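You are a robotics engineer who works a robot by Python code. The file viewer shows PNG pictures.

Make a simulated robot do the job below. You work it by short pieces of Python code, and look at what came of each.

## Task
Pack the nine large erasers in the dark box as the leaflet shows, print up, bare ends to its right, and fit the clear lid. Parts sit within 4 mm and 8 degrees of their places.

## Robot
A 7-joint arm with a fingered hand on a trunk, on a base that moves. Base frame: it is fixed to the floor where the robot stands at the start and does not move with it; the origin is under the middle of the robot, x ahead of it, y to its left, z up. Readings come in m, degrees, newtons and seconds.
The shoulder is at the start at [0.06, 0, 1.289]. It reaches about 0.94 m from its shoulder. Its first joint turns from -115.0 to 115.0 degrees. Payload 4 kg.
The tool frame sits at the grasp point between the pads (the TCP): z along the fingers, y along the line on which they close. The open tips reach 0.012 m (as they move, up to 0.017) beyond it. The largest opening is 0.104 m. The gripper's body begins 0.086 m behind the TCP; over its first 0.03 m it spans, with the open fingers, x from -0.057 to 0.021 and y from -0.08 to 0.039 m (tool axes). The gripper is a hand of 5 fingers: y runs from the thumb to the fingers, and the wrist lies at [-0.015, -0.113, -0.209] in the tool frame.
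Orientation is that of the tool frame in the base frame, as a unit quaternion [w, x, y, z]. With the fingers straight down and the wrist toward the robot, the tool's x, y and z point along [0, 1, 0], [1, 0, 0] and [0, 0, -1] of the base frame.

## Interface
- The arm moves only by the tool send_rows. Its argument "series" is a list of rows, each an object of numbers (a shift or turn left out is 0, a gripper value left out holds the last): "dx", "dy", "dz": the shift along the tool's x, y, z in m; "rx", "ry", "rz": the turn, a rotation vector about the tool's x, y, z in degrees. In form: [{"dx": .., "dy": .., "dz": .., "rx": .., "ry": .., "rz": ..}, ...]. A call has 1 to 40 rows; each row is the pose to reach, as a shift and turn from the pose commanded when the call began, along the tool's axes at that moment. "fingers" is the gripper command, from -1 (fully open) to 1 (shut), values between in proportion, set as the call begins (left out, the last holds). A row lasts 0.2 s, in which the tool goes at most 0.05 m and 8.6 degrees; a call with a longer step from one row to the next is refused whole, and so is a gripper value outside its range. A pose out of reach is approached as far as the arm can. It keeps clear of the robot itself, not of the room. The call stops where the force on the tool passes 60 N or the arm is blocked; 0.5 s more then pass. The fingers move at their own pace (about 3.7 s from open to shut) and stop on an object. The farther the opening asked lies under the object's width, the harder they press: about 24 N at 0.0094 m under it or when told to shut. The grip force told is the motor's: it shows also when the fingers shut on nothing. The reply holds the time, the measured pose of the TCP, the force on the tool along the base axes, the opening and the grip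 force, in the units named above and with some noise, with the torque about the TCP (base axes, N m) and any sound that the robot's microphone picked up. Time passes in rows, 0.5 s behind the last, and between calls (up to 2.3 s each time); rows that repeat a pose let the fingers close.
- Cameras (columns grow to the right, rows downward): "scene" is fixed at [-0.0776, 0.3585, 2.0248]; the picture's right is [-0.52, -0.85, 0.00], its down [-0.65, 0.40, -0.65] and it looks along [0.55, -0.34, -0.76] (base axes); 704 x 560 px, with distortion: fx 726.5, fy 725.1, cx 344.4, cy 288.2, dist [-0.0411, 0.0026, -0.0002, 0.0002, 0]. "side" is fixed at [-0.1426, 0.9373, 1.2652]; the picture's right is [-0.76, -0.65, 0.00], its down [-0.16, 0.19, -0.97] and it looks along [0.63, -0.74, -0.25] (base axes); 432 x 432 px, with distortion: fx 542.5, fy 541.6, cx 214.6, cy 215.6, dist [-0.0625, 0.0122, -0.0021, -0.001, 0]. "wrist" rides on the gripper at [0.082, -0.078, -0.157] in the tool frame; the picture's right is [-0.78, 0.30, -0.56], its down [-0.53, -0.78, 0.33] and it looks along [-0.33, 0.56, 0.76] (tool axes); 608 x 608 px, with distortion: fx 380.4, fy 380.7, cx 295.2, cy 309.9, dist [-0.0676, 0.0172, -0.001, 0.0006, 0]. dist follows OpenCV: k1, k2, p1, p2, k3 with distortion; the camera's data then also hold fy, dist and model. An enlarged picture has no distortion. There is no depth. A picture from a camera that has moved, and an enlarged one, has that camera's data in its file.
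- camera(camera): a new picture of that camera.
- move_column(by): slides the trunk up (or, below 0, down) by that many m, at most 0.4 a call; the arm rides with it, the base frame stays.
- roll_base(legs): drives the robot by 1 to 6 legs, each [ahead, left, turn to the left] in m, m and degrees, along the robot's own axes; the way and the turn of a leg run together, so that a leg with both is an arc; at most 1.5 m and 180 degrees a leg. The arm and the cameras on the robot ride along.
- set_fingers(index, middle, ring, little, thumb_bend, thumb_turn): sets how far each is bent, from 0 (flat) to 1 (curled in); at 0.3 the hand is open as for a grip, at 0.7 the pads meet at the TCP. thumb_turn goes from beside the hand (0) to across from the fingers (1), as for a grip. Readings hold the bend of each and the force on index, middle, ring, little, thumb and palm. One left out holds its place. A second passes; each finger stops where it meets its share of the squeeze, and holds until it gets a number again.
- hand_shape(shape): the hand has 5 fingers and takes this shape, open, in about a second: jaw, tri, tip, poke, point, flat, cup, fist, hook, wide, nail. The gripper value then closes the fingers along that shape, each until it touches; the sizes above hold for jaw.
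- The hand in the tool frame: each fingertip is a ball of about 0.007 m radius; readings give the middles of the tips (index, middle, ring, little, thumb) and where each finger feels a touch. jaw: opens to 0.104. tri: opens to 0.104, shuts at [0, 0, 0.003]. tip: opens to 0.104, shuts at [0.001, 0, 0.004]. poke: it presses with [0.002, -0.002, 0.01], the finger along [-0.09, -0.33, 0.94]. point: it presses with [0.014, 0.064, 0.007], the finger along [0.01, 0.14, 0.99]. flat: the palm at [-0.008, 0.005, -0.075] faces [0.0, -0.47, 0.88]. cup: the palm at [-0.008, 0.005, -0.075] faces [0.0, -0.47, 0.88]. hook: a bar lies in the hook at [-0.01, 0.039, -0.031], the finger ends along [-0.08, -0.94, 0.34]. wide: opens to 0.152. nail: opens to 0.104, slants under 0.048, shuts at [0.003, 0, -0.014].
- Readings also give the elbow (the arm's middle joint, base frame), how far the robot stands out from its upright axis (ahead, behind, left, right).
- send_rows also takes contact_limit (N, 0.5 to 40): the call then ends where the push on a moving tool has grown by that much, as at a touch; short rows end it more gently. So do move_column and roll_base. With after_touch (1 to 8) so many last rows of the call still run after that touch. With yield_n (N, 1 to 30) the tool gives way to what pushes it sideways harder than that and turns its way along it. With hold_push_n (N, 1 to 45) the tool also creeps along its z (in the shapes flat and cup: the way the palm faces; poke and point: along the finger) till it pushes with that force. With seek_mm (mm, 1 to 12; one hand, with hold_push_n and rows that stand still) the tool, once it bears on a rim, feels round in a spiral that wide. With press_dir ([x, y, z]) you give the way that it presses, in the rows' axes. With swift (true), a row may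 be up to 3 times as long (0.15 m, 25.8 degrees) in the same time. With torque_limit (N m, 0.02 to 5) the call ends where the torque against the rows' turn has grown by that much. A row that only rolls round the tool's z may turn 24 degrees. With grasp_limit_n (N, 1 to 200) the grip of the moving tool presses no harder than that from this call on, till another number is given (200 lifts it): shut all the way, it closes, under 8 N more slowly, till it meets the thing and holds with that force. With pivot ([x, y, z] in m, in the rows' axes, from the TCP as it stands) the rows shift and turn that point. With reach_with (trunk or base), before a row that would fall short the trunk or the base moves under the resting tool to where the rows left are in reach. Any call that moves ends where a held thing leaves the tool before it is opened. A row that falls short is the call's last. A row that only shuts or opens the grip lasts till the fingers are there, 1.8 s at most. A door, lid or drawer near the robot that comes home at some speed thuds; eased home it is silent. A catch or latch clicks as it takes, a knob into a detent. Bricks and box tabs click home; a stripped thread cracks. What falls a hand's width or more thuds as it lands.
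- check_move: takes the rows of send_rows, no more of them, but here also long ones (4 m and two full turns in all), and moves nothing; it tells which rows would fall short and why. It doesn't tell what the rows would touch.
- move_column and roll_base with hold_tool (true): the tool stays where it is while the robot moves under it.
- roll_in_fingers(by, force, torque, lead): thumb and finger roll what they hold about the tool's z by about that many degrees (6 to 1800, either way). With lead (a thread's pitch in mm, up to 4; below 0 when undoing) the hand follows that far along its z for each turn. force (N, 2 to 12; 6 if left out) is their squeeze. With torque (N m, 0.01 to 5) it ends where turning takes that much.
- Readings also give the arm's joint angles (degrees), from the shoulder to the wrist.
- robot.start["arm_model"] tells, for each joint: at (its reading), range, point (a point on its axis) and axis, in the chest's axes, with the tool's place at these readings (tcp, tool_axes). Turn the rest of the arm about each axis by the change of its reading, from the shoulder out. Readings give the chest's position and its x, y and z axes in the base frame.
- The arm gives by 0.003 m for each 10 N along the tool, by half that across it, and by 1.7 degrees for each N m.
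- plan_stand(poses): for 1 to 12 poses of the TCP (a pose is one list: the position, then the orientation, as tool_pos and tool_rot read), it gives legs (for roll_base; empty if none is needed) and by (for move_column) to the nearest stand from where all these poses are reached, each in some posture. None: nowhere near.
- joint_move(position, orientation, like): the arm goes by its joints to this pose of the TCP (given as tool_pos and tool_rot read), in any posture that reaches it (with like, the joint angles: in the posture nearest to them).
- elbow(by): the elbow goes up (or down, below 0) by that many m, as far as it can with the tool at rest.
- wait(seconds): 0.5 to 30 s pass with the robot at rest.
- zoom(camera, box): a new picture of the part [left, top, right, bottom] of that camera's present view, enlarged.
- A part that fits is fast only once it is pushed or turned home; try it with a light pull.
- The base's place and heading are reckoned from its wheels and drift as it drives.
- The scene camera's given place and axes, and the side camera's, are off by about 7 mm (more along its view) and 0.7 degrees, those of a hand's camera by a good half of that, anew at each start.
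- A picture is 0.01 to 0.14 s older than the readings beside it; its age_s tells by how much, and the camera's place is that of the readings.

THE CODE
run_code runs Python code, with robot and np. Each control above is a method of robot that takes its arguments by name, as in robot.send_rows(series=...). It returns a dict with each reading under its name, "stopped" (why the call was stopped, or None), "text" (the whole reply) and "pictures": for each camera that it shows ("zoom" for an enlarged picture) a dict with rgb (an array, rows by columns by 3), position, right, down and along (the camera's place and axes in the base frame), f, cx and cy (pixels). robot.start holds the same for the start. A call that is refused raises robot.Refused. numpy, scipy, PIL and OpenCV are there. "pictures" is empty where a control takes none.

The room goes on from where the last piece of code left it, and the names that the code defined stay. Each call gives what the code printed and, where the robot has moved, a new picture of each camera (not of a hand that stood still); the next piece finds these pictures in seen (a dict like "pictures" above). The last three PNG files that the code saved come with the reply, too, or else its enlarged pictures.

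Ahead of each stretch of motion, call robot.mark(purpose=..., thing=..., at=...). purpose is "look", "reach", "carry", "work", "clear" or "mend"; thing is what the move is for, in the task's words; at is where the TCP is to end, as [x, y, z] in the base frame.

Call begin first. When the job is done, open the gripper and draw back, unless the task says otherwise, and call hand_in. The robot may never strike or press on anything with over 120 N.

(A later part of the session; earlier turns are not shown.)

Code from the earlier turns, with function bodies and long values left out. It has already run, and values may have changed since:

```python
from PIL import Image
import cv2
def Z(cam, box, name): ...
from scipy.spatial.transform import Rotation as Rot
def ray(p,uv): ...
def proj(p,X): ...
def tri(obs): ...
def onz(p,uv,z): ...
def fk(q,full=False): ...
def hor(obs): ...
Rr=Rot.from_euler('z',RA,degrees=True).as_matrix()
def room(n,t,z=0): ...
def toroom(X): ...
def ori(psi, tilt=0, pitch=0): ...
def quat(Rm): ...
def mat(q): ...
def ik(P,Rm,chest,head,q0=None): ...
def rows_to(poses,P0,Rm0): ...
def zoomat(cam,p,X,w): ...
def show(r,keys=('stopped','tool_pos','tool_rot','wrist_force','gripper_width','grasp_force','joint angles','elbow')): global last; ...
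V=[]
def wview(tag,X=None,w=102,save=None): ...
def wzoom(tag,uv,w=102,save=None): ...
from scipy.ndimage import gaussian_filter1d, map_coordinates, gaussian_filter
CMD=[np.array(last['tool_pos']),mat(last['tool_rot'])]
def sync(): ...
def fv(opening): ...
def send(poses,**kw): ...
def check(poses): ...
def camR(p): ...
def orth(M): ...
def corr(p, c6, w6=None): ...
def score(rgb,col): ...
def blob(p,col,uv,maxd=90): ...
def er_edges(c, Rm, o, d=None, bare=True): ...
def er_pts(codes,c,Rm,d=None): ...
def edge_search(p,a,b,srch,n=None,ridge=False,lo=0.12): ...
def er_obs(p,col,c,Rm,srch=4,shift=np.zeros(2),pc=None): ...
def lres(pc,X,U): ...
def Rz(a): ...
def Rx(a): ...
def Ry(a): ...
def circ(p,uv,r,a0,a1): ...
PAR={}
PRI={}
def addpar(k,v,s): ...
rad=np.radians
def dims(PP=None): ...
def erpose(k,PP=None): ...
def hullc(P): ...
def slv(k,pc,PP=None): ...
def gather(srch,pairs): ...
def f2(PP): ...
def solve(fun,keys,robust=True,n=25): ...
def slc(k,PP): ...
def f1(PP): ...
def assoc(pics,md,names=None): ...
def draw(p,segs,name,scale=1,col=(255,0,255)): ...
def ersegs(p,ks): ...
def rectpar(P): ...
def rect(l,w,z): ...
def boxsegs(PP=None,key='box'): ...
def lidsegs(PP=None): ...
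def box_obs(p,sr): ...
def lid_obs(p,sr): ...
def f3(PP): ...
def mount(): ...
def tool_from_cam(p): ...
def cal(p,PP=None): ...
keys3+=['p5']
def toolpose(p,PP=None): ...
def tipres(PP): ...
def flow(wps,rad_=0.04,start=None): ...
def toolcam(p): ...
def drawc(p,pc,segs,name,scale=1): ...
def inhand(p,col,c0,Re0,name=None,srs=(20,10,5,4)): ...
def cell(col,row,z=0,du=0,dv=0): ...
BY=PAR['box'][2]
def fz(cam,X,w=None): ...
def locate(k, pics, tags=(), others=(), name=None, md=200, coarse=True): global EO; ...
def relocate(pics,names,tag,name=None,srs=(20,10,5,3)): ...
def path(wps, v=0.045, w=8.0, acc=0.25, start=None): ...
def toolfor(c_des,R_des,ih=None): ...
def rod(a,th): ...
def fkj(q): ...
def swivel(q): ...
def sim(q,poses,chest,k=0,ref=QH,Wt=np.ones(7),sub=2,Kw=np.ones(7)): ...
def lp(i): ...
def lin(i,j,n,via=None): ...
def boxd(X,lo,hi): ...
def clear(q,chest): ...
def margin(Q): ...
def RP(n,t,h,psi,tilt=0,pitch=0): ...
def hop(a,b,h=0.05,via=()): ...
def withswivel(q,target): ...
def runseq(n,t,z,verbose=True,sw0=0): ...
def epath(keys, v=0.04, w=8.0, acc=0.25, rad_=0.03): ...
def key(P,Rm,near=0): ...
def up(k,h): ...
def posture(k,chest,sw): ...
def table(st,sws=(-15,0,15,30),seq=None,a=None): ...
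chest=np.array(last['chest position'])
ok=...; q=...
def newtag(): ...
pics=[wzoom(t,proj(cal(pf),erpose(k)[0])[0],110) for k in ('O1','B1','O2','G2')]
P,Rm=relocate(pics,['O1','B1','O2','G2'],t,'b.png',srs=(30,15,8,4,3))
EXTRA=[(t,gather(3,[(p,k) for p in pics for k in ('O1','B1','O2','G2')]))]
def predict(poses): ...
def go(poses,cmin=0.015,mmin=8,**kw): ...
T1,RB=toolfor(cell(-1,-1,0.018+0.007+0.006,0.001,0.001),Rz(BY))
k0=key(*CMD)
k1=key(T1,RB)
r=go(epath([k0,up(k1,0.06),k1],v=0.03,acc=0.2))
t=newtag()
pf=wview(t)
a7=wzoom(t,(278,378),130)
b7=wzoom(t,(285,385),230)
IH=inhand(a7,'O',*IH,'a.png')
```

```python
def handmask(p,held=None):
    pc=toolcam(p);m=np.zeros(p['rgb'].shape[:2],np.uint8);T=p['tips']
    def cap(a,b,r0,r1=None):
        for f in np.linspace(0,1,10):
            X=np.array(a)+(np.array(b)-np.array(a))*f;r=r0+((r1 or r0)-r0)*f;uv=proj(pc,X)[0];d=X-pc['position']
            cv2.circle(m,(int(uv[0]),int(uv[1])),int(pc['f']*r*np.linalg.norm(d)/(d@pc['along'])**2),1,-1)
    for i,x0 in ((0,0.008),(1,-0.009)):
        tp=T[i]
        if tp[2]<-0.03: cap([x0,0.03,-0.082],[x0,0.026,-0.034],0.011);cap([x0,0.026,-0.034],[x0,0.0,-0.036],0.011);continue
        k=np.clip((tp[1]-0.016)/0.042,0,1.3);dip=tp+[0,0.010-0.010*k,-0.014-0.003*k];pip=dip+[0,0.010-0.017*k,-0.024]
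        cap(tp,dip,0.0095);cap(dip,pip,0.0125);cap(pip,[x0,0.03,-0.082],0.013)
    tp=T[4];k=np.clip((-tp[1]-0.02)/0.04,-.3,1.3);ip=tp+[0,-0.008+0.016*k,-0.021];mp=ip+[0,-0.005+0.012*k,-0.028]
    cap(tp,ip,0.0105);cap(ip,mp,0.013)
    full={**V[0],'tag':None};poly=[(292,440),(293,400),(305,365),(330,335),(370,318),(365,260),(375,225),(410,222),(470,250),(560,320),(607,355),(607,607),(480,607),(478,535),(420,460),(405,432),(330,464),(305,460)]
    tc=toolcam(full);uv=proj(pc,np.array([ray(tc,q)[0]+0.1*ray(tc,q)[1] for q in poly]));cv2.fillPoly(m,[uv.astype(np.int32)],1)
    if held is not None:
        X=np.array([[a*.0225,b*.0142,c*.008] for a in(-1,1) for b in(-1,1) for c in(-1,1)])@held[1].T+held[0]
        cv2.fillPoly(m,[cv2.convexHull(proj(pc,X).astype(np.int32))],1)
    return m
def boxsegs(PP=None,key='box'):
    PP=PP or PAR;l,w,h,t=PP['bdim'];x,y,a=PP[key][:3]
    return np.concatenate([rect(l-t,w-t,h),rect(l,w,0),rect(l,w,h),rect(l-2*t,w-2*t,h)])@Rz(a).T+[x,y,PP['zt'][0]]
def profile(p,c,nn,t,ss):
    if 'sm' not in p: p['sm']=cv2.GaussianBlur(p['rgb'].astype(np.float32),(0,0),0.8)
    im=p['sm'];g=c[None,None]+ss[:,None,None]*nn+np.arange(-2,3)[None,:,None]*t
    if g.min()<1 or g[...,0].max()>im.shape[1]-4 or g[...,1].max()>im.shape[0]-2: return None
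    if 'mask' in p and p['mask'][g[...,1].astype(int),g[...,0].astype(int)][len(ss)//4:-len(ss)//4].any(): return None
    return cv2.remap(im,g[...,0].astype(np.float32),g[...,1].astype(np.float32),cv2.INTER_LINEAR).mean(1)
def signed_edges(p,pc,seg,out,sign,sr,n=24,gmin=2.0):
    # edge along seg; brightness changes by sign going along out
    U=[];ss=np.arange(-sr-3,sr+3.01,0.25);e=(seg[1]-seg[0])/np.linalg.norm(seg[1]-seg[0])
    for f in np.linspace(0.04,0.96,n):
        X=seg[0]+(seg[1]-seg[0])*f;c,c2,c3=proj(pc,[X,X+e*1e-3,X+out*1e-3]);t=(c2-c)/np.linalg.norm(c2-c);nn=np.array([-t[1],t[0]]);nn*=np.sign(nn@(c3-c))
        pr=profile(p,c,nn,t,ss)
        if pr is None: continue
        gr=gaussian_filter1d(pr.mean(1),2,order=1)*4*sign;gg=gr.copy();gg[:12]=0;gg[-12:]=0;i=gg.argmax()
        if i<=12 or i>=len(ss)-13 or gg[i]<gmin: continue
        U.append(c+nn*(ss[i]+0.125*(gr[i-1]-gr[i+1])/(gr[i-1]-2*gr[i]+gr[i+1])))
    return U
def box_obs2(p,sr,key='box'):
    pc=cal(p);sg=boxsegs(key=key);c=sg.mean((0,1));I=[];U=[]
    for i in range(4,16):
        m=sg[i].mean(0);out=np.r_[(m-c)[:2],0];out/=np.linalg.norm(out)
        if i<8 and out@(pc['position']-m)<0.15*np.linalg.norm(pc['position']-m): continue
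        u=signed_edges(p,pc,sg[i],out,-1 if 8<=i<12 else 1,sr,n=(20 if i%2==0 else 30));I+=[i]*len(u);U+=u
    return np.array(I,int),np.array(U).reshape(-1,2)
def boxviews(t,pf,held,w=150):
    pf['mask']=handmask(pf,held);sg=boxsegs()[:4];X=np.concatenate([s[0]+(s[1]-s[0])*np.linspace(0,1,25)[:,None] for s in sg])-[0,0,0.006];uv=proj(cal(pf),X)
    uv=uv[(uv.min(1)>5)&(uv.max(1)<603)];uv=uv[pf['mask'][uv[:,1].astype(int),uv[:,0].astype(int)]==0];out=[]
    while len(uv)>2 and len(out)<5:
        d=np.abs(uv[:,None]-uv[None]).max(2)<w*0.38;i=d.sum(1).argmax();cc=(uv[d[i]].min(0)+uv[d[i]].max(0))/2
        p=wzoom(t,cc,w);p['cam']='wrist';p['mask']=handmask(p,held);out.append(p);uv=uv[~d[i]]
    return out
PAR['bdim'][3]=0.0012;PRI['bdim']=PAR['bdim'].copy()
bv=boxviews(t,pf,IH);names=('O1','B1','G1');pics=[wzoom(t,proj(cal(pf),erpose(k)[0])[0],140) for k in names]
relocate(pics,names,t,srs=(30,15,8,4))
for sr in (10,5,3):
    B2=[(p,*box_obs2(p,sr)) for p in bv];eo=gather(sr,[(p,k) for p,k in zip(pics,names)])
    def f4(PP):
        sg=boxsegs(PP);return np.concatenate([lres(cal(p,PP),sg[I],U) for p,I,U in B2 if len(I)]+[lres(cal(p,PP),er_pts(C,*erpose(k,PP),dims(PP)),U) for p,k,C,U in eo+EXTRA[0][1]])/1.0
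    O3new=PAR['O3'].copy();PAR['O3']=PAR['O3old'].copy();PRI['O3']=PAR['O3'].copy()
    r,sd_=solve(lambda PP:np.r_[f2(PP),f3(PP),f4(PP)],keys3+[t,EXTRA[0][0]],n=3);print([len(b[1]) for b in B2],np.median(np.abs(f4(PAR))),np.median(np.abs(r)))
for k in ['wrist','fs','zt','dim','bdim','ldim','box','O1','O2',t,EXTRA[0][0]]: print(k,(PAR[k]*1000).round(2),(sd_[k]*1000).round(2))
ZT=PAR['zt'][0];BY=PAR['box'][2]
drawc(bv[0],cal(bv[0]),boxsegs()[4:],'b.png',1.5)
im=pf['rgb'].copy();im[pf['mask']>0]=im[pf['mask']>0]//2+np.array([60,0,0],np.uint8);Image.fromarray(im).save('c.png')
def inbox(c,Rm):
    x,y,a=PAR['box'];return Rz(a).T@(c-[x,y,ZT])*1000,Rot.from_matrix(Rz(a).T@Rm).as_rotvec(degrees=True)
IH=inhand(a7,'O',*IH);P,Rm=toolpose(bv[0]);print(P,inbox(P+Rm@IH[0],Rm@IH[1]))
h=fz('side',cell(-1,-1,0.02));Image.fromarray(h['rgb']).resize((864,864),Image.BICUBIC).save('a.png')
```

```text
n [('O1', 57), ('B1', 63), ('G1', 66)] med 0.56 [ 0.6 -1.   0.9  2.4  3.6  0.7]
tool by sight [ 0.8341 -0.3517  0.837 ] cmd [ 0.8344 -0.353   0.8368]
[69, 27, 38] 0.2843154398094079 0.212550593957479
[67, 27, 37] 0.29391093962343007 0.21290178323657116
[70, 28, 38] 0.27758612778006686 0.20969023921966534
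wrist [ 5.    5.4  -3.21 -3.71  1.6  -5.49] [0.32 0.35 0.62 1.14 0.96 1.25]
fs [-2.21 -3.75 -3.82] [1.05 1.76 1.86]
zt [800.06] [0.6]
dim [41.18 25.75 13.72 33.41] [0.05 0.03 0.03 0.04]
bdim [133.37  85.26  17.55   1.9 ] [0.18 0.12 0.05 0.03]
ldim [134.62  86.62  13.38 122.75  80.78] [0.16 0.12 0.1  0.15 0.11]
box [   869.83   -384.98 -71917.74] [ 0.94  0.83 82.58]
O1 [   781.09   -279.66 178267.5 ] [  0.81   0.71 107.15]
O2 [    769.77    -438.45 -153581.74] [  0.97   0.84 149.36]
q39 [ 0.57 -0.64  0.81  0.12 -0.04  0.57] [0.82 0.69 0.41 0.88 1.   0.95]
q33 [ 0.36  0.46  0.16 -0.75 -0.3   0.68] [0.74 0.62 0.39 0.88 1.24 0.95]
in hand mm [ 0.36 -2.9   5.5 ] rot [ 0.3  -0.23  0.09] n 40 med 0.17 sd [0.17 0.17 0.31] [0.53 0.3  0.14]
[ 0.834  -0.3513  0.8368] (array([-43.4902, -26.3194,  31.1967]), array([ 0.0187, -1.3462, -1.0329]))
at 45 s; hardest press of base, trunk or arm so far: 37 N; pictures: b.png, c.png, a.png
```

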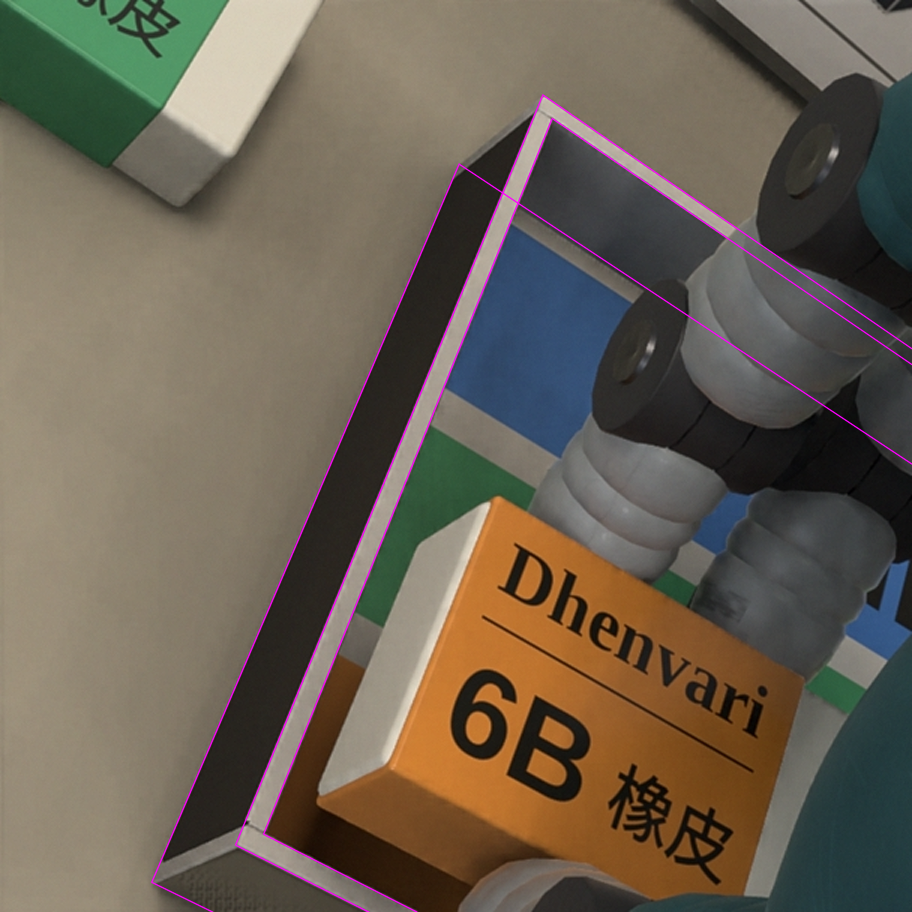

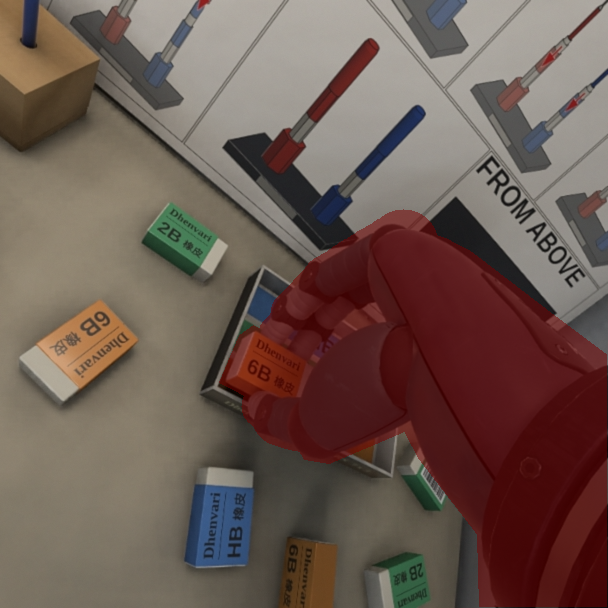

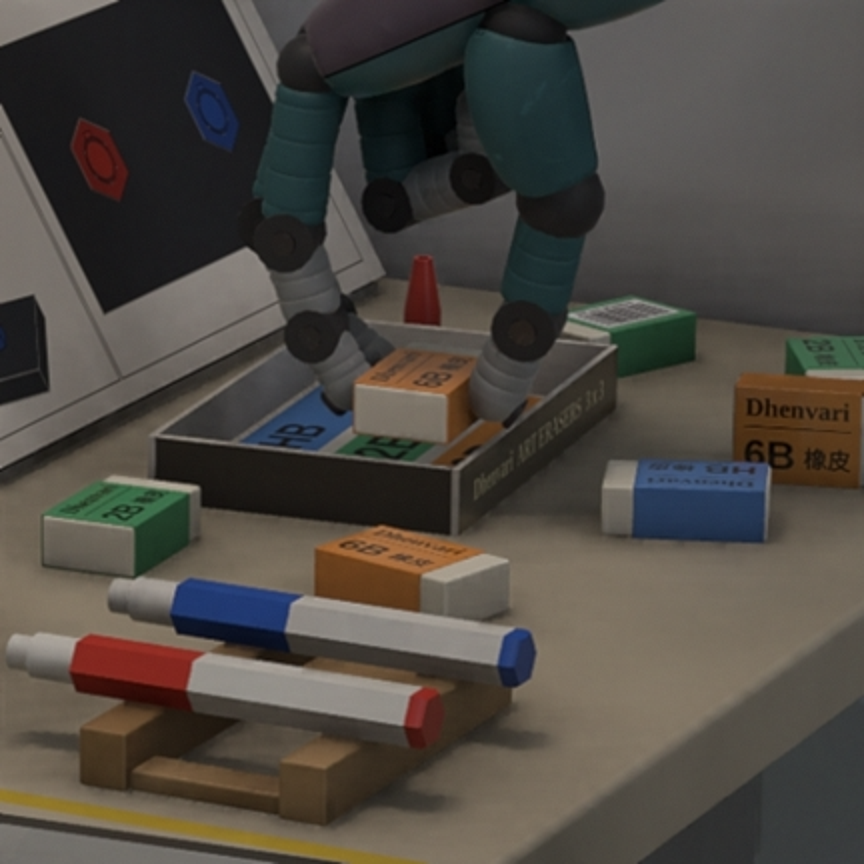

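```python
def sight(col=None,name='b.png',free_box=False,srs=(14,7,4),names=()):
    # place of the tool relative to the box, by the wrist camera
    global IH,bv
    t=newtag();pf=wview(t)
    if col: a=wzoom(t,(278,378),135);IH=inhand(a,col,*IH,'a.png',srs=(10,5,4))
    bv=boxviews(t,pf,IH if col else None)
    pics=[wzoom(t,proj(cal(pf),erpose(k)[0])[0],140) for k in names]
    for sr in srs:
        B2=[(p,*box_obs2(p,sr)) for p in bv];eo=gather(sr,list(zip(pics,names)))
        def f(PP):
            sg=boxsegs(PP);return np.concatenate([lres(cal(p,PP),sg[I],U) for p,I,U in B2 if len(I)]+[lres(cal(p,PP),er_pts(C,*erpose(k,PP),dims(PP)),U) for p,k,C,U in eo])/max(1,sr/4)
        r,sd_=solve(f,[t]+(['box'] if free_box else []))
    P,Rm=toolpose(bv[0]);print('box fit',[len(b[1]) for b in B2],'med',np.median(np.abs(r)).round(2),(PAR[t]*1000).round(1),'tool-cmd',((P-CMD[0])*1000).round(1))
    if name: drawc(bv[0],cal(bv[0]),boxsegs()[4:],name)
    if col: print('held eraser in box',*[x.round(2) for x in inbox(P+Rm@IH[0],Rm@IH[1])])
    CMD[0],CMD[1]=P,Rm
    return t,pf
def boxpt(u,v,h):
    x,y,a=PAR['box'];return np.array([x,y,ZT])+Rz(a)@np.array([u,v,h])/1000
def side(X,name='c.png',w=72):
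    h=fz('side',X,w);Image.fromarray(np.clip(h['rgb']*1.3,0,255).astype(np.uint8)).resize((864,864),Image.BICUBIC).save(name);return h
CMD[0],CMD[1]=P,Rm
r=send(path([toolfor(boxpt(-42.8,-26.9,25.3),Rz(BY))],v=0.006,acc=0.5))
sight('O');
```

```text
{'stopped': None, 'tool_pos': [0.8341, -0.352, 0.8312], 'tool_rot': [0.007, 0.599, 0.801, 0.013], 'wrist_force': [0.3, 0.6, -0.7], 'gripper_width': 0.0204, 'grasp_force': 5.3, 'joint angles': [69.3, 35.8, 34.2, 83.3, 14.0, 39.5, -57.2], 'elbow': [0.4172, -0.2959, 1.17]}
  err mm [0.3843 0.2401 0.2588] deg [-0.0354 -0.0226 -0.0805] tips [[0.0086, 0.0154, 0.0035], [-0.0087, 0.0158, 0.0032], [0.0002, -0.0213, 0.0028]] [2.6, 2.5, 0.0, 0.0, 5.4, 0.0]
in hand mm [ 0.37 -2.92  5.46] rot [0.03 0.01 0.  ] n 40 med 0.15 sd [0.17 0.17 0.32] [0.55 0.31 0.14]
box fit [62, 31, 28] med 0.14 [ 1.1 -0.6  0.   1.2  0.1 -0.1] tool-cmd [ 0.7 -0.5 -0.1]
held eraser in box [-42.11 -26.45  25.28] [ 0.04 -0.05 -0.1 ]
at 46 s; hardest press of base, trunk or arm so far: 37 N; pictures: scene, wrist, side, a.png, b.png
```

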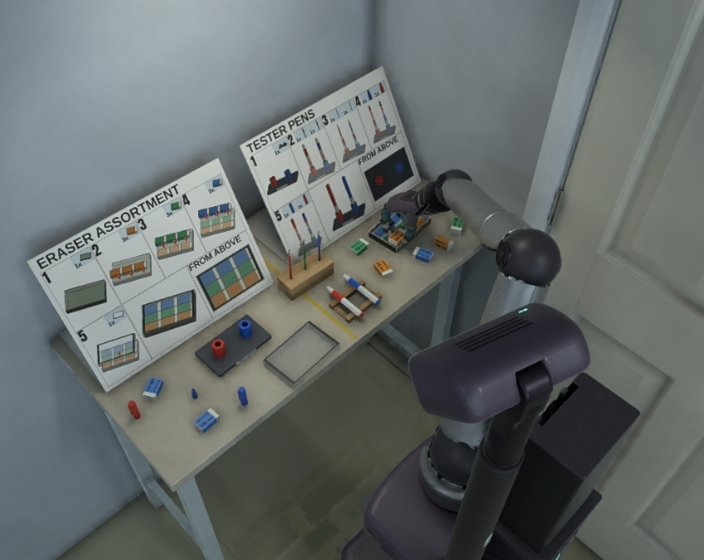

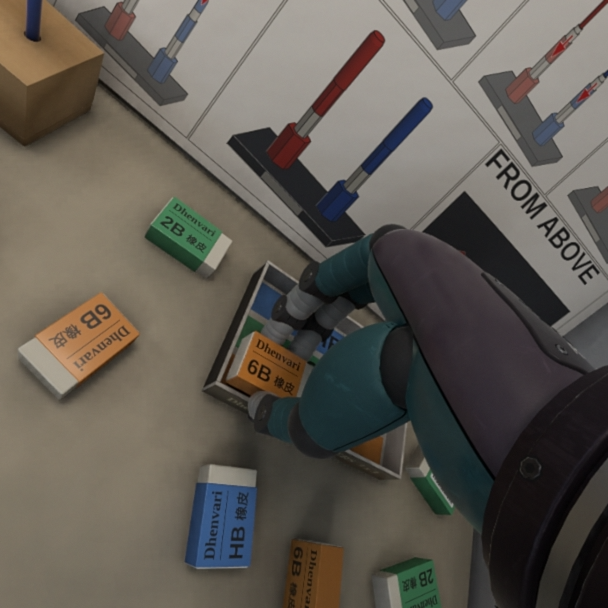

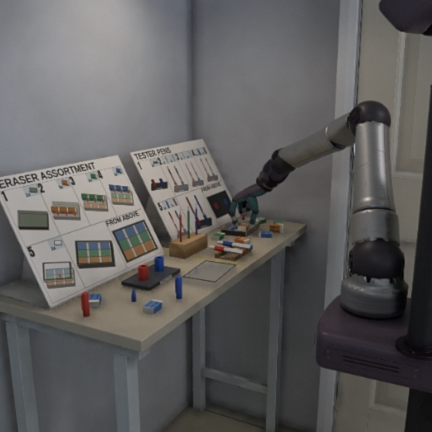

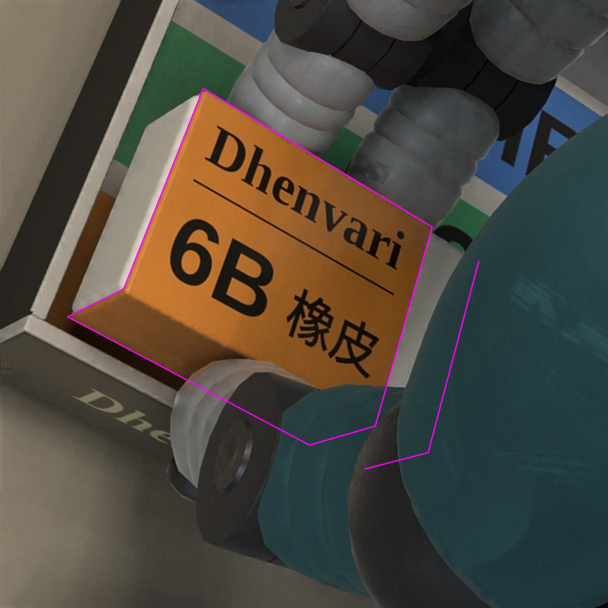

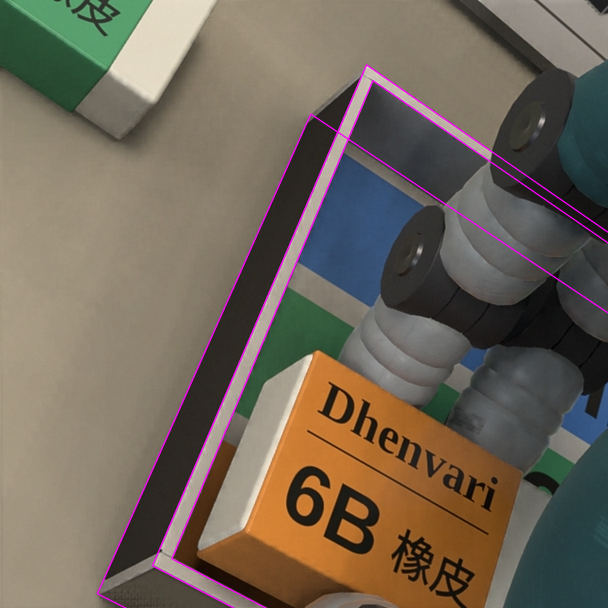

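```python
r=send(path([toolfor(boxpt(-43.2,-27.3,21.8),Rz(BY))],v=0.004,acc=0.5))
sight('O',name=None)
robot.mark(purpose='clear',thing='orange eraser',at=list(map(float,CMD[0]+[0,0,0.025])))
r=send([tuple(CMD)],fingers=fv(0.033))
t,pf=sight(None);side(cell(-1,-1,0.02))
a=wzoom(t,(250,375),135,'a.png')
```

```text
{'stopped': None, 'tool_pos': [0.833, -0.3515, 0.8275], 'tool_rot': [0.007, 0.599, 0.801, 0.012], 'wrist_force': [-0.4, -0.3, 0.5], 'gripper_width': 0.0201, 'grasp_force': 5.5, 'joint angles': [69.3, 35.8, 34.2, 83.9, 14.0, 39.0, -57.3], 'elbow': [0.4172, -0.2959, 1.17]}
  err mm [-0.2306  0.4913  0.0954] deg [-0.1256  0.0826 -0.0816] tips [[0.0086, 0.0154, 0.0035], [-0.0087, 0.0158, 0.0032], [0.0002, -0.0213, 0.0028]] [2.5, 2.8, 0.0, 0.1, 6.0, 0.1]
in hand mm [-0.8  -1.63  7.55] rot [ 0.03 -1.54  0.  ] n 38 med 0.22 sd [0.19 0.19 0.34] [0.65 0.36 0.17]
box fit [51, 29] med 0.14 [ 1.3 -0.5  1.   1.4 -0.4 -0. ] tool-cmd [-0.2  0.6  0.4]
held eraser in box [-42.6  -26.02  20.15] [-0.2  -1.54 -0.19]
{'stopped': None, 'tool_pos': [0.8327, -0.3503, 0.8267], 'tool_rot': [0.007, 0.599, 0.801, 0.012], 'wrist_force': [0.1, -0.4, -0.4], 'gripper_width': 0.0332, 'grasp_force': 0.1, 'joint angles': [69.3, 35.8, 34.3, 84.0, 14.0, 38.9, -57.3], 'elbow': [0.4172, -0.2959, 1.17]}
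  err mm [-0.3214  1.1301 -1.1066] deg [-0.0843 -0.0325  0.064 ] tips [[0.009, 0.0238, 0.0046], [-0.0093, 0.0228, 0.0028], [-0.0003, -0.0246, 0.002]] [0.0, 0.0, 0.0, 0.0, 0.0, 0.0]
box fit [70, 29, 39] med 0.13 [ 0.7 -1.7  0.9  1.6 -0.7  2.8] tool-cmd [-0.4  0.  -0.4]
at 48 s; hardest press of base, trunk or arm so far: 37 N; pictures: scene, wrist, side, b.png, c.png, a.png
```

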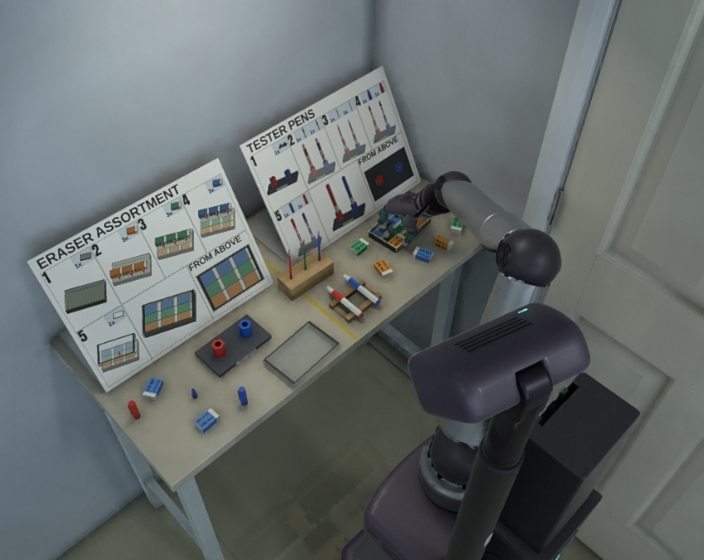

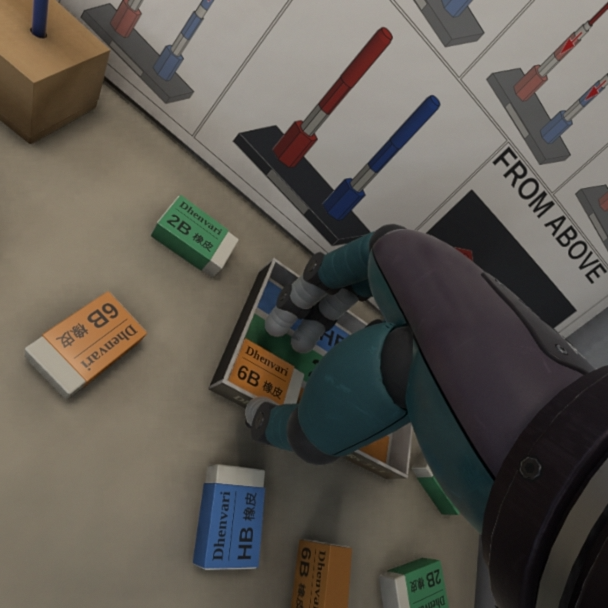

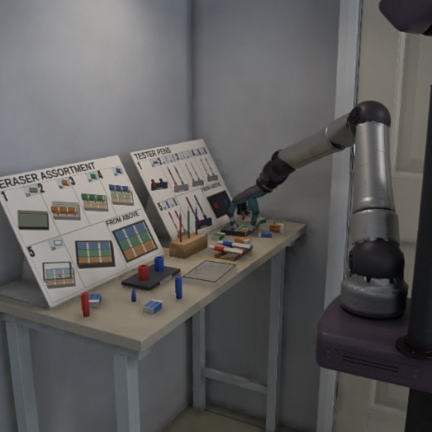

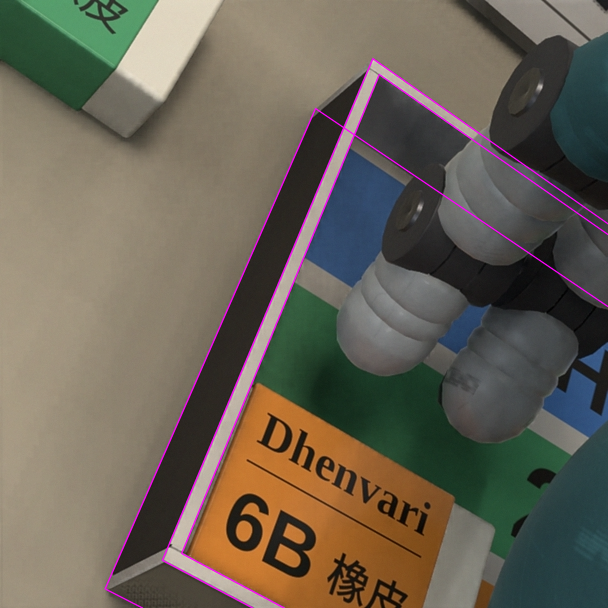

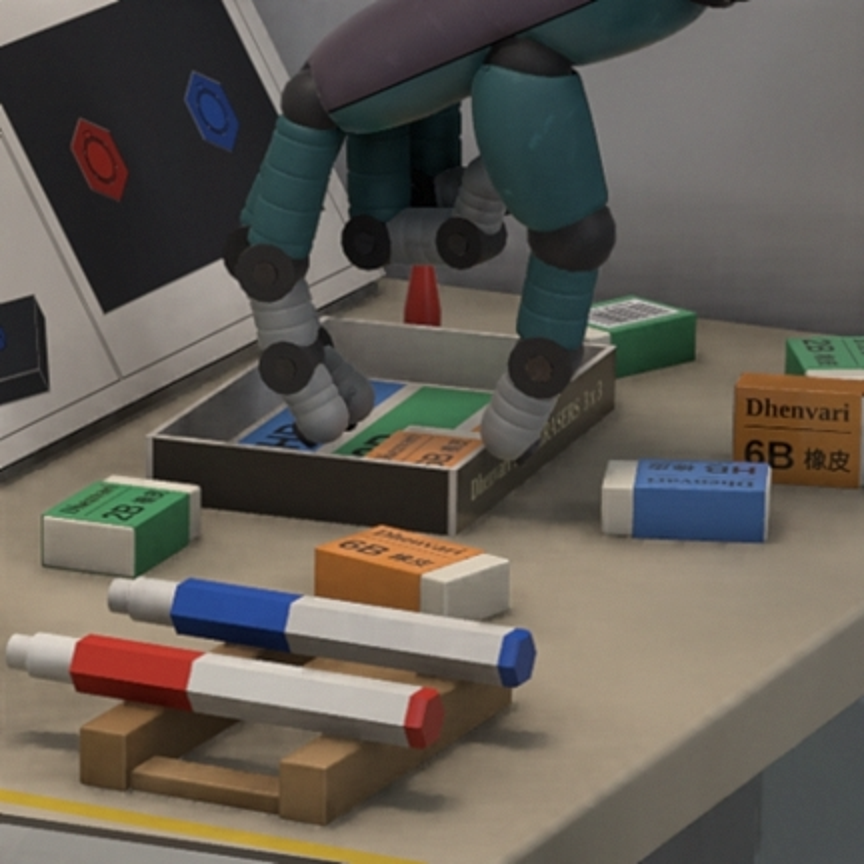

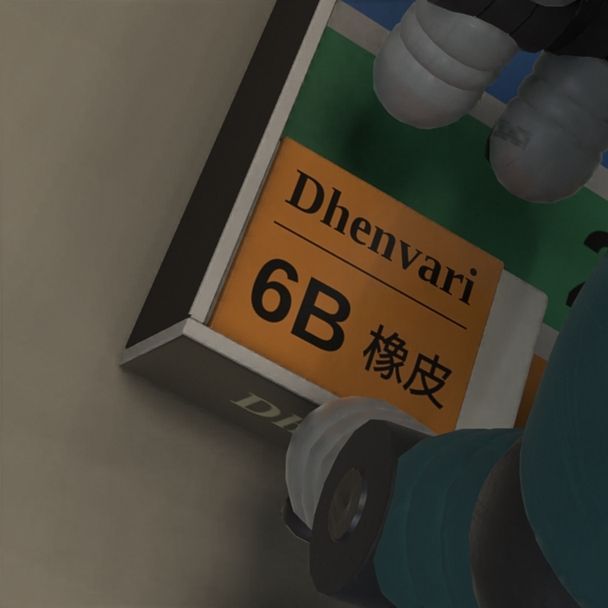

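```python
PRI['box']=PAR['box'].copy();old=PAR['box'].copy()
t,pf=sight(None,name=None,free_box=True,names=('O1','B1','G1'));print(PAR['box']-old);BY=PAR['box'][2]
def rectify(p,pc,c,Rm,ext,res=10):
    us=np.arange(-ext[0],ext[0],1/res)+0.5/res;vs=-(np.arange(-ext[1],ext[1],1/res)+0.5/res);U,V_=np.meshgrid(us,vs)
    X=np.stack([U,V_,0*U],-1).reshape(-1,3)/1000@Rm.T+c;uv=proj(pc,X).reshape(*U.shape,2).astype(np.float32)
    im=cv2.remap(p['rgb'],uv[...,0],uv[...,1],cv2.INTER_CUBIC);ok=cv2.remap(1-p.get('mask',np.zeros(p['rgb'].shape[:2],np.uint8)),uv[...,0],uv[...,1],cv2.INTER_NEAREST)
    return im,ok
# print templates from clean close views
TP={}
for k in ('O1','B1','G1'):
    p=wzoom(t,proj(cal(pf),erpose(k)[0])[0],140);c,Rm=erpose(k);im,ok=rectify(p,cal(p),c+[0,0,dims()['H']/2],Rm,(23,15));TP[k[0]]=im
Image.fromarray(np.concatenate(list(TP.values()),0)).save('a.png')
def tpts(col,blur):
    im=cv2.GaussianBlur(TP[col].astype(np.float32),(0,0),blur*10);u,v=np.meshgrid(np.arange(-18.5,17.5,0.3),np.arange(-11.3,11.3,0.3))
    val=cv2.remap(im,((u+23)*10-.5).astype(np.float32),((15-v)*10-.5).astype(np.float32),cv2.INTER_LINEAR).reshape(-1,3)
    return np.c_[u.ravel(),v.ravel(),np.full(u.size,dims()['H']*500)]/1000,val
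def samp(im,uv): return np.stack([map_coordinates(im[...,i],[uv[:,1],uv[:,0]],order=1,mode='nearest') for i in range(3)],1)
def fitprint(col,views,c0,R0_,sig,blurs=(1.2,0.6,0.3,0.15),occl=None):
    # views: (picture, calibrated camera); returns the pose that lays the print template on the pictures
    addpar('fp',np.zeros(6),sig)
    def pose(PP): return c0+PP['fp'][:3],Rot.from_rotvec(PP['fp'][3:]).as_matrix()@R0_
    for b in blurs:
        X,val=tpts(col,b);D_=[];c,Rm=pose(PAR)
        for p,pc in views:
            pm=pc['f']*1e-3/np.linalg.norm(c-pc['position']);im=cv2.GaussianBlur(p['rgb'].astype(np.float32),(0,0),max(0.4,b*pm*0.9));uv=proj(pc,X@Rm.T+c)
            m=(uv.min(1)>8)&(uv[:,0]<im.shape[1]-8)&(uv[:,1]<im.shape[0]-8)
            if 'mask' in p: m[m]&=p['mask'][uv[m,1].astype(int),uv[m,0].astype(int)]==0
            if occl: m&=occl(X@Rm.T+c,pc)
            if m.sum()>800: D_.append((im,pc,X[m],val[m]))
        if not D_: return None
        def f(PP):
            c,Rm=pose(PP);o=[]
            for im,pc,Xm,vm in D_:
                s=samp(im,proj(pc,Xm@Rm.T+c));g=np.c_[np.ones(len(Xm)),Xm[:,:2]*50]
                A=(vm[:,:,None]*g[:,None,:]).reshape(-1,3);A=np.c_[A,np.tile(np.eye(3),(len(vm),1))];s=s.ravel();co=np.linalg.lstsq(A,s,rcond=None)[0];o.append((s-A@co)/(0.25*s.std())) 
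            return np.concatenate(o)
        r,sd_=solve(f,['fp'],n=8)
    return (*pose(PAR),float(np.sqrt((r**2).mean())))
def boxR(): return Rz(PAR['box'][2])
def wall_occl(X,pc):
    l,w,h,tt=PAR['bdim'];o=pc['position'];f=(ZT+h-X[:,2])/(o[2]-X[:,2]);Y=(X+(o-X)*f[:,None]-boxpt(0,0,0))@boxR()
    return (f<0)|((np.abs(Y[:,0])<l/2-tt-0.0015)&(np.abs(Y[:,1])<w/2-tt-0.0015))
PLACED={}
def measure(cells,t,pf,held=None,free=False,extra=()):
    for (ci,ri) in cells:
        col='OGB'[ri+1];u,v,a=PLACED.get((ci,ri),(ci*43,ri*27,0));c0=boxpt(u,v,HC)
        p=wzoom(t,proj(cal(pf),c0+[0,0,.007])[0],125);p['mask']=handmask(p,held)
        o=fitprint(col,[(p,cal(p))]+[(e,cal(e)) for e in extra],c0,boxR()@Rz(a),[.003,.003,.003 if free else 1e-7,rad(5 if free else 1e-4),rad(5 if free else 1e-4),rad(5)],occl=wall_occl)
        if o is None: print((ci,ri),'hidden');continue
        x,rv=inbox(*o[:2]);print((ci,ri),x.round(2),rv.round(2),'rms',round(o[2],2))
        if o[2]<0.9: PLACED[ci,ri]=(x[0],x[1],rv[2])
HC=8.7
measure([(-1,-1)],t,pf,free=True);measure([(-1,-1)],t,pf)
```

```text
box fit [70, 29, 39] med 0.22 [ 1.1 -1.   0.9  1.6 -0.8  0.7] tool-cmd [ 0.3  0.7 -0. ]
[ 0.0003  0.0006 -0.116 ]
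(-1, -1) [-42.79 -26.97   8.91] [-0.01  0.17  0.43] rms 0.84
(-1, -1) [-42.66 -26.86   8.7 ] [0.   0.   0.39] rms 0.84
at 48 s; hardest press of base, trunk or arm so far: 37 N; pictures: a.png
```

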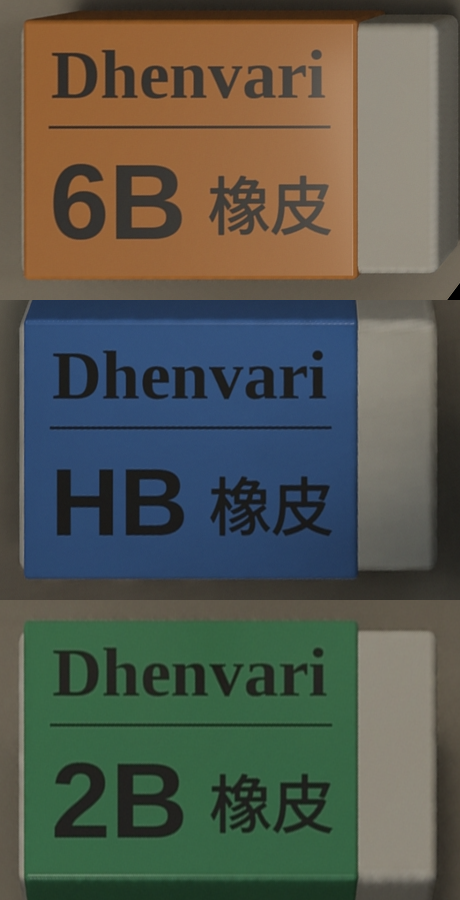

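```python
TP['G']=cv2.warpAffine(TP['G'],np.float32([[1,0,0],[0,1,2.8]]),(460,300),borderMode=cv2.BORDER_REPLICATE)
c,Rm=erpose('O3');TP['O']=rectify(V[12],cal(V[12]),c+[0,0,dims()['H']/2],Rm,(23,15))[0]
Image.fromarray(np.concatenate(list(TP.values()),0)).save('c.png')
measure([(-1,-1)],t,pf,free=True);measure([(-1,-1)],t,pf)
x,y,yw=PAR['O2'];RO=ori(yw);IDX=np.array([0.009,0.0235,0.0042])
def poke(s,h): return (np.array([x,y,ZT+h/1000])+RO@np.array([s/1000,0.003,0])-RO@IDX,RO)
robot.mark(purpose='reach',thing='orange eraser standing on its edge',at=list(map(float,poke(-14,23)[0])))
k0=key(*CMD);k1=key(*poke(-18,38),near=-160)
r=go(epath([k0,up(k0,0.05),up(k1,0.055),k1],w=8.5,acc=0.3,rad_=0.015))
t=newtag();pf=wview(t)
names=[k for k in ('O2','G2','G3','B1') if 20<proj(cal(pf),erpose(k)[0]).min() and proj(cal(pf),erpose(k)[0]).max()<590];print(names)
```

```text
(-1, -1) [-43.19 -27.17   9.2 ] [0.01 0.12 0.42] rms 0.43
(-1, -1) [-42.96 -26.92   8.7 ] [ 0.   -0.    0.38] rms 0.45
model: rows 23 clear (0.078, 'frame-fore') margin (13, 6) swivel -20 -> 34 min -20 [ 16.  54. -42.  52.   0. 101. 117.]
check: every row is in reach
{'stopped': None, 'tool_pos': [0.7764, -0.4062, 0.8401], 'tool_rot': [-0.001, 0.851, -0.525, 0.001], 'wrist_force': [0.3, -0.2, 0.7], 'gripper_width': 0.0332, 'grasp_force': 0.0, 'joint angles': [15.5, 54.1, -43.0, 53.1, 1.1, 100.0, 116.6], 'elbow': [0.585, -0.1411, 1.0934]}
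  err mm [ 0.2828 -1.0546 -2.1614] deg [ 0.037  -0.1578  0.2391] tips [[0.009, 0.0238, 0.0046], [-0.0093, 0.0228, 0.0028], [-0.0003, -0.0246, 0.002]] [0.0, 0.0, 0.1, 0.0, 0.0, 0.0]
['O2', 'G2', 'B1']
at 53 s; hardest press of base, trunk or arm so far: 37 N; pictures: scene, wrist, side, c.png
```

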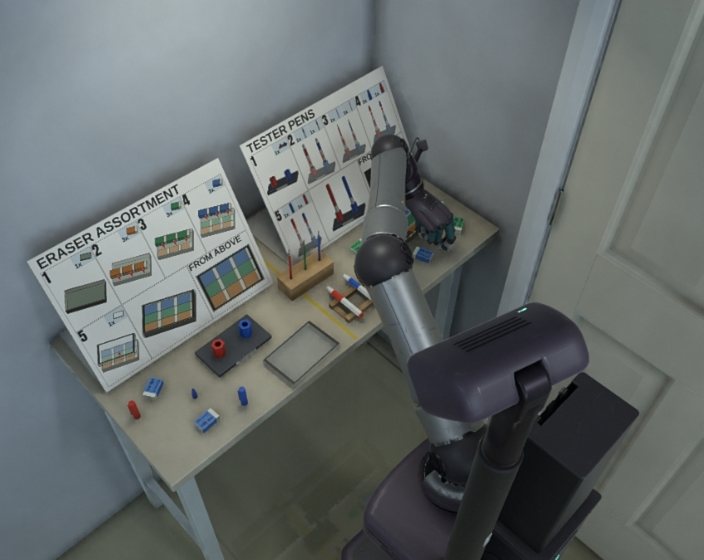

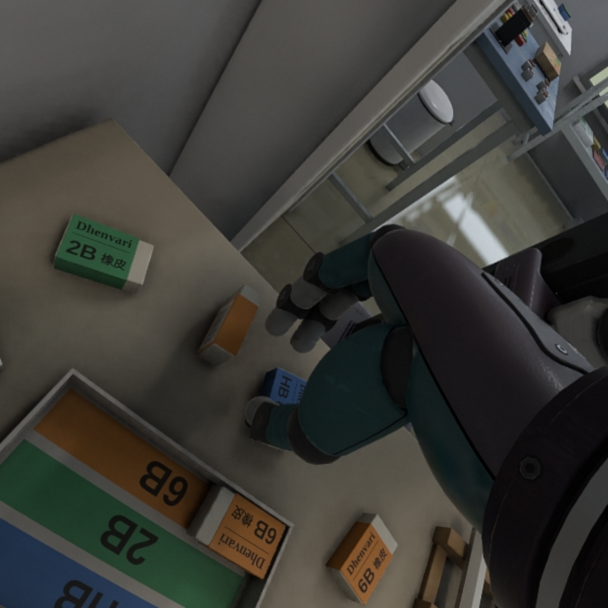

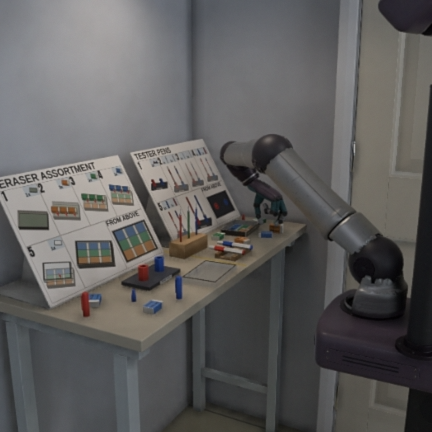

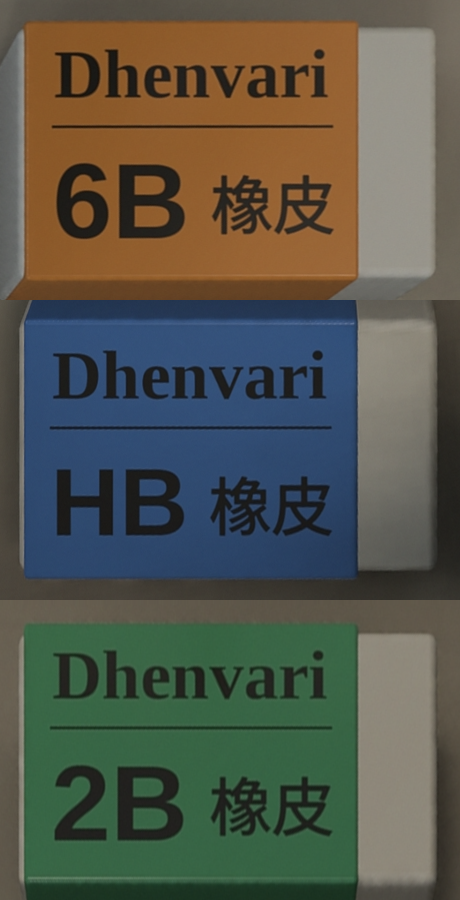

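```python
def look(names,name='a.png',srs=(30,15,8,4,3)):
    t=newtag();pf=wview(t);pics=[]
    for k in names:
        p=wzoom(t,proj(cal(pf),erpose(k)[0])[0],140);p['mask']=handmask(p);pics.append(p)
    for sr in srs:
        eo=[]
        for p,k,C,U in gather(sr,list(zip(pics,names))):
            m=p['mask'][U[:,1].astype(int),U[:,0].astype(int)]==0
            if m.sum()>8: eo.append((p,k,C[m],U[m]))
        r,sd_=solve(lambda PP:np.concatenate([lres(cal(p,PP),er_pts(C,*erpose(kk,PP),dims()),U) for p,kk,C,U in eo])/max(0.8,sr/4),[t])
    P,Rm=toolpose(pics[0]);print('look',[(kk,len(C)) for p,kk,C,U in eo],'med',np.median(np.abs(r)).round(2),(PAR[t]*1000).round(1),'tool-cmd',((P-CMD[0])*1000).round(1))
    if name: drawc(pics[0],cal(pics[0]),ersegs(pics[0],names[:1]),name)
    CMD[0],CMD[1]=P,Rm
    return t,pf,float(np.median(np.abs(r)))
t,pf,med=look(['O2','G2','O1'])
if med<1.2 and np.abs(PAR[t][:3]).max()<0.005:
    r=send(path([poke(-18,23)],v=0.01,acc=0.5))
    robot.mark(purpose='work',thing='orange eraser standing on its edge',at=list(map(float,poke(4,27)[0])))
    r=send([poke(-14,23),poke(-10.5,24.3),poke(-7,25.6),poke(-3.5,26.6),poke(0,27),poke(4,27.5)])
    side(np.array([x,y,ZT+0.02]))
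```

```text
look [('O2', 59), ('G2', 63), ('O1', 67)] med 0.46 [-0.8  0.2 -0.1 -1.2 -3.3  2.4] tool-cmd [-0.5 -0.7 -1.6]
{'stopped': None, 'tool_pos': [0.7779, -0.4064, 0.8269], 'tool_rot': [0.0, 0.849, -0.528, -0.005], 'wrist_force': [0.4, 0.0, -0.2], 'gripper_width': 0.0332, 'grasp_force': 0.0, 'joint angles': [15.9, 55.6, -42.6, 52.7, 1.6, 99.9, 117.2], 'elbow': [0.5922, -0.1382, 1.0879]}
  err mm [ 1.7828 -1.2546 -0.3614] deg [ 0.3019  0.4871 -0.1739] tips [[0.009, 0.0238, 0.0046], [-0.0093, 0.0228, 0.0028], [-0.0003, -0.0246, 0.002]] [0.0, 0.1, 0.0, 0.1, 0.0, 0.0]
{'stopped': None, 'tool_pos': [0.7858, -0.4247, 0.8322], 'tool_rot': [0.0, 0.849, -0.528, -0.004], 'wrist_force': [-0.3, -0.3, -0.3], 'gripper_width': 0.0332, 'grasp_force': 0.1, 'joint angles': [19.4, 58.0, -42.3, 46.5, 2.0, 102.4, 115.7], 'elbow': [0.5984, -0.1601, 1.0746]}
  err mm [-0.1055  0.1479  0.4386] deg [ 0.2415  0.3897 -0.1739] tips [[0.009, 0.0238, 0.0046], [-0.0093, 0.0228, 0.0028], [-0.0003, -0.0246, 0.002]] [0.0, 0.0, 0.1, 0.0, 0.1, 0.0]
at 56 s; hardest press of base, trunk or arm so far: 37 N; pictures: scene, wrist, side, a.png, c.png
```

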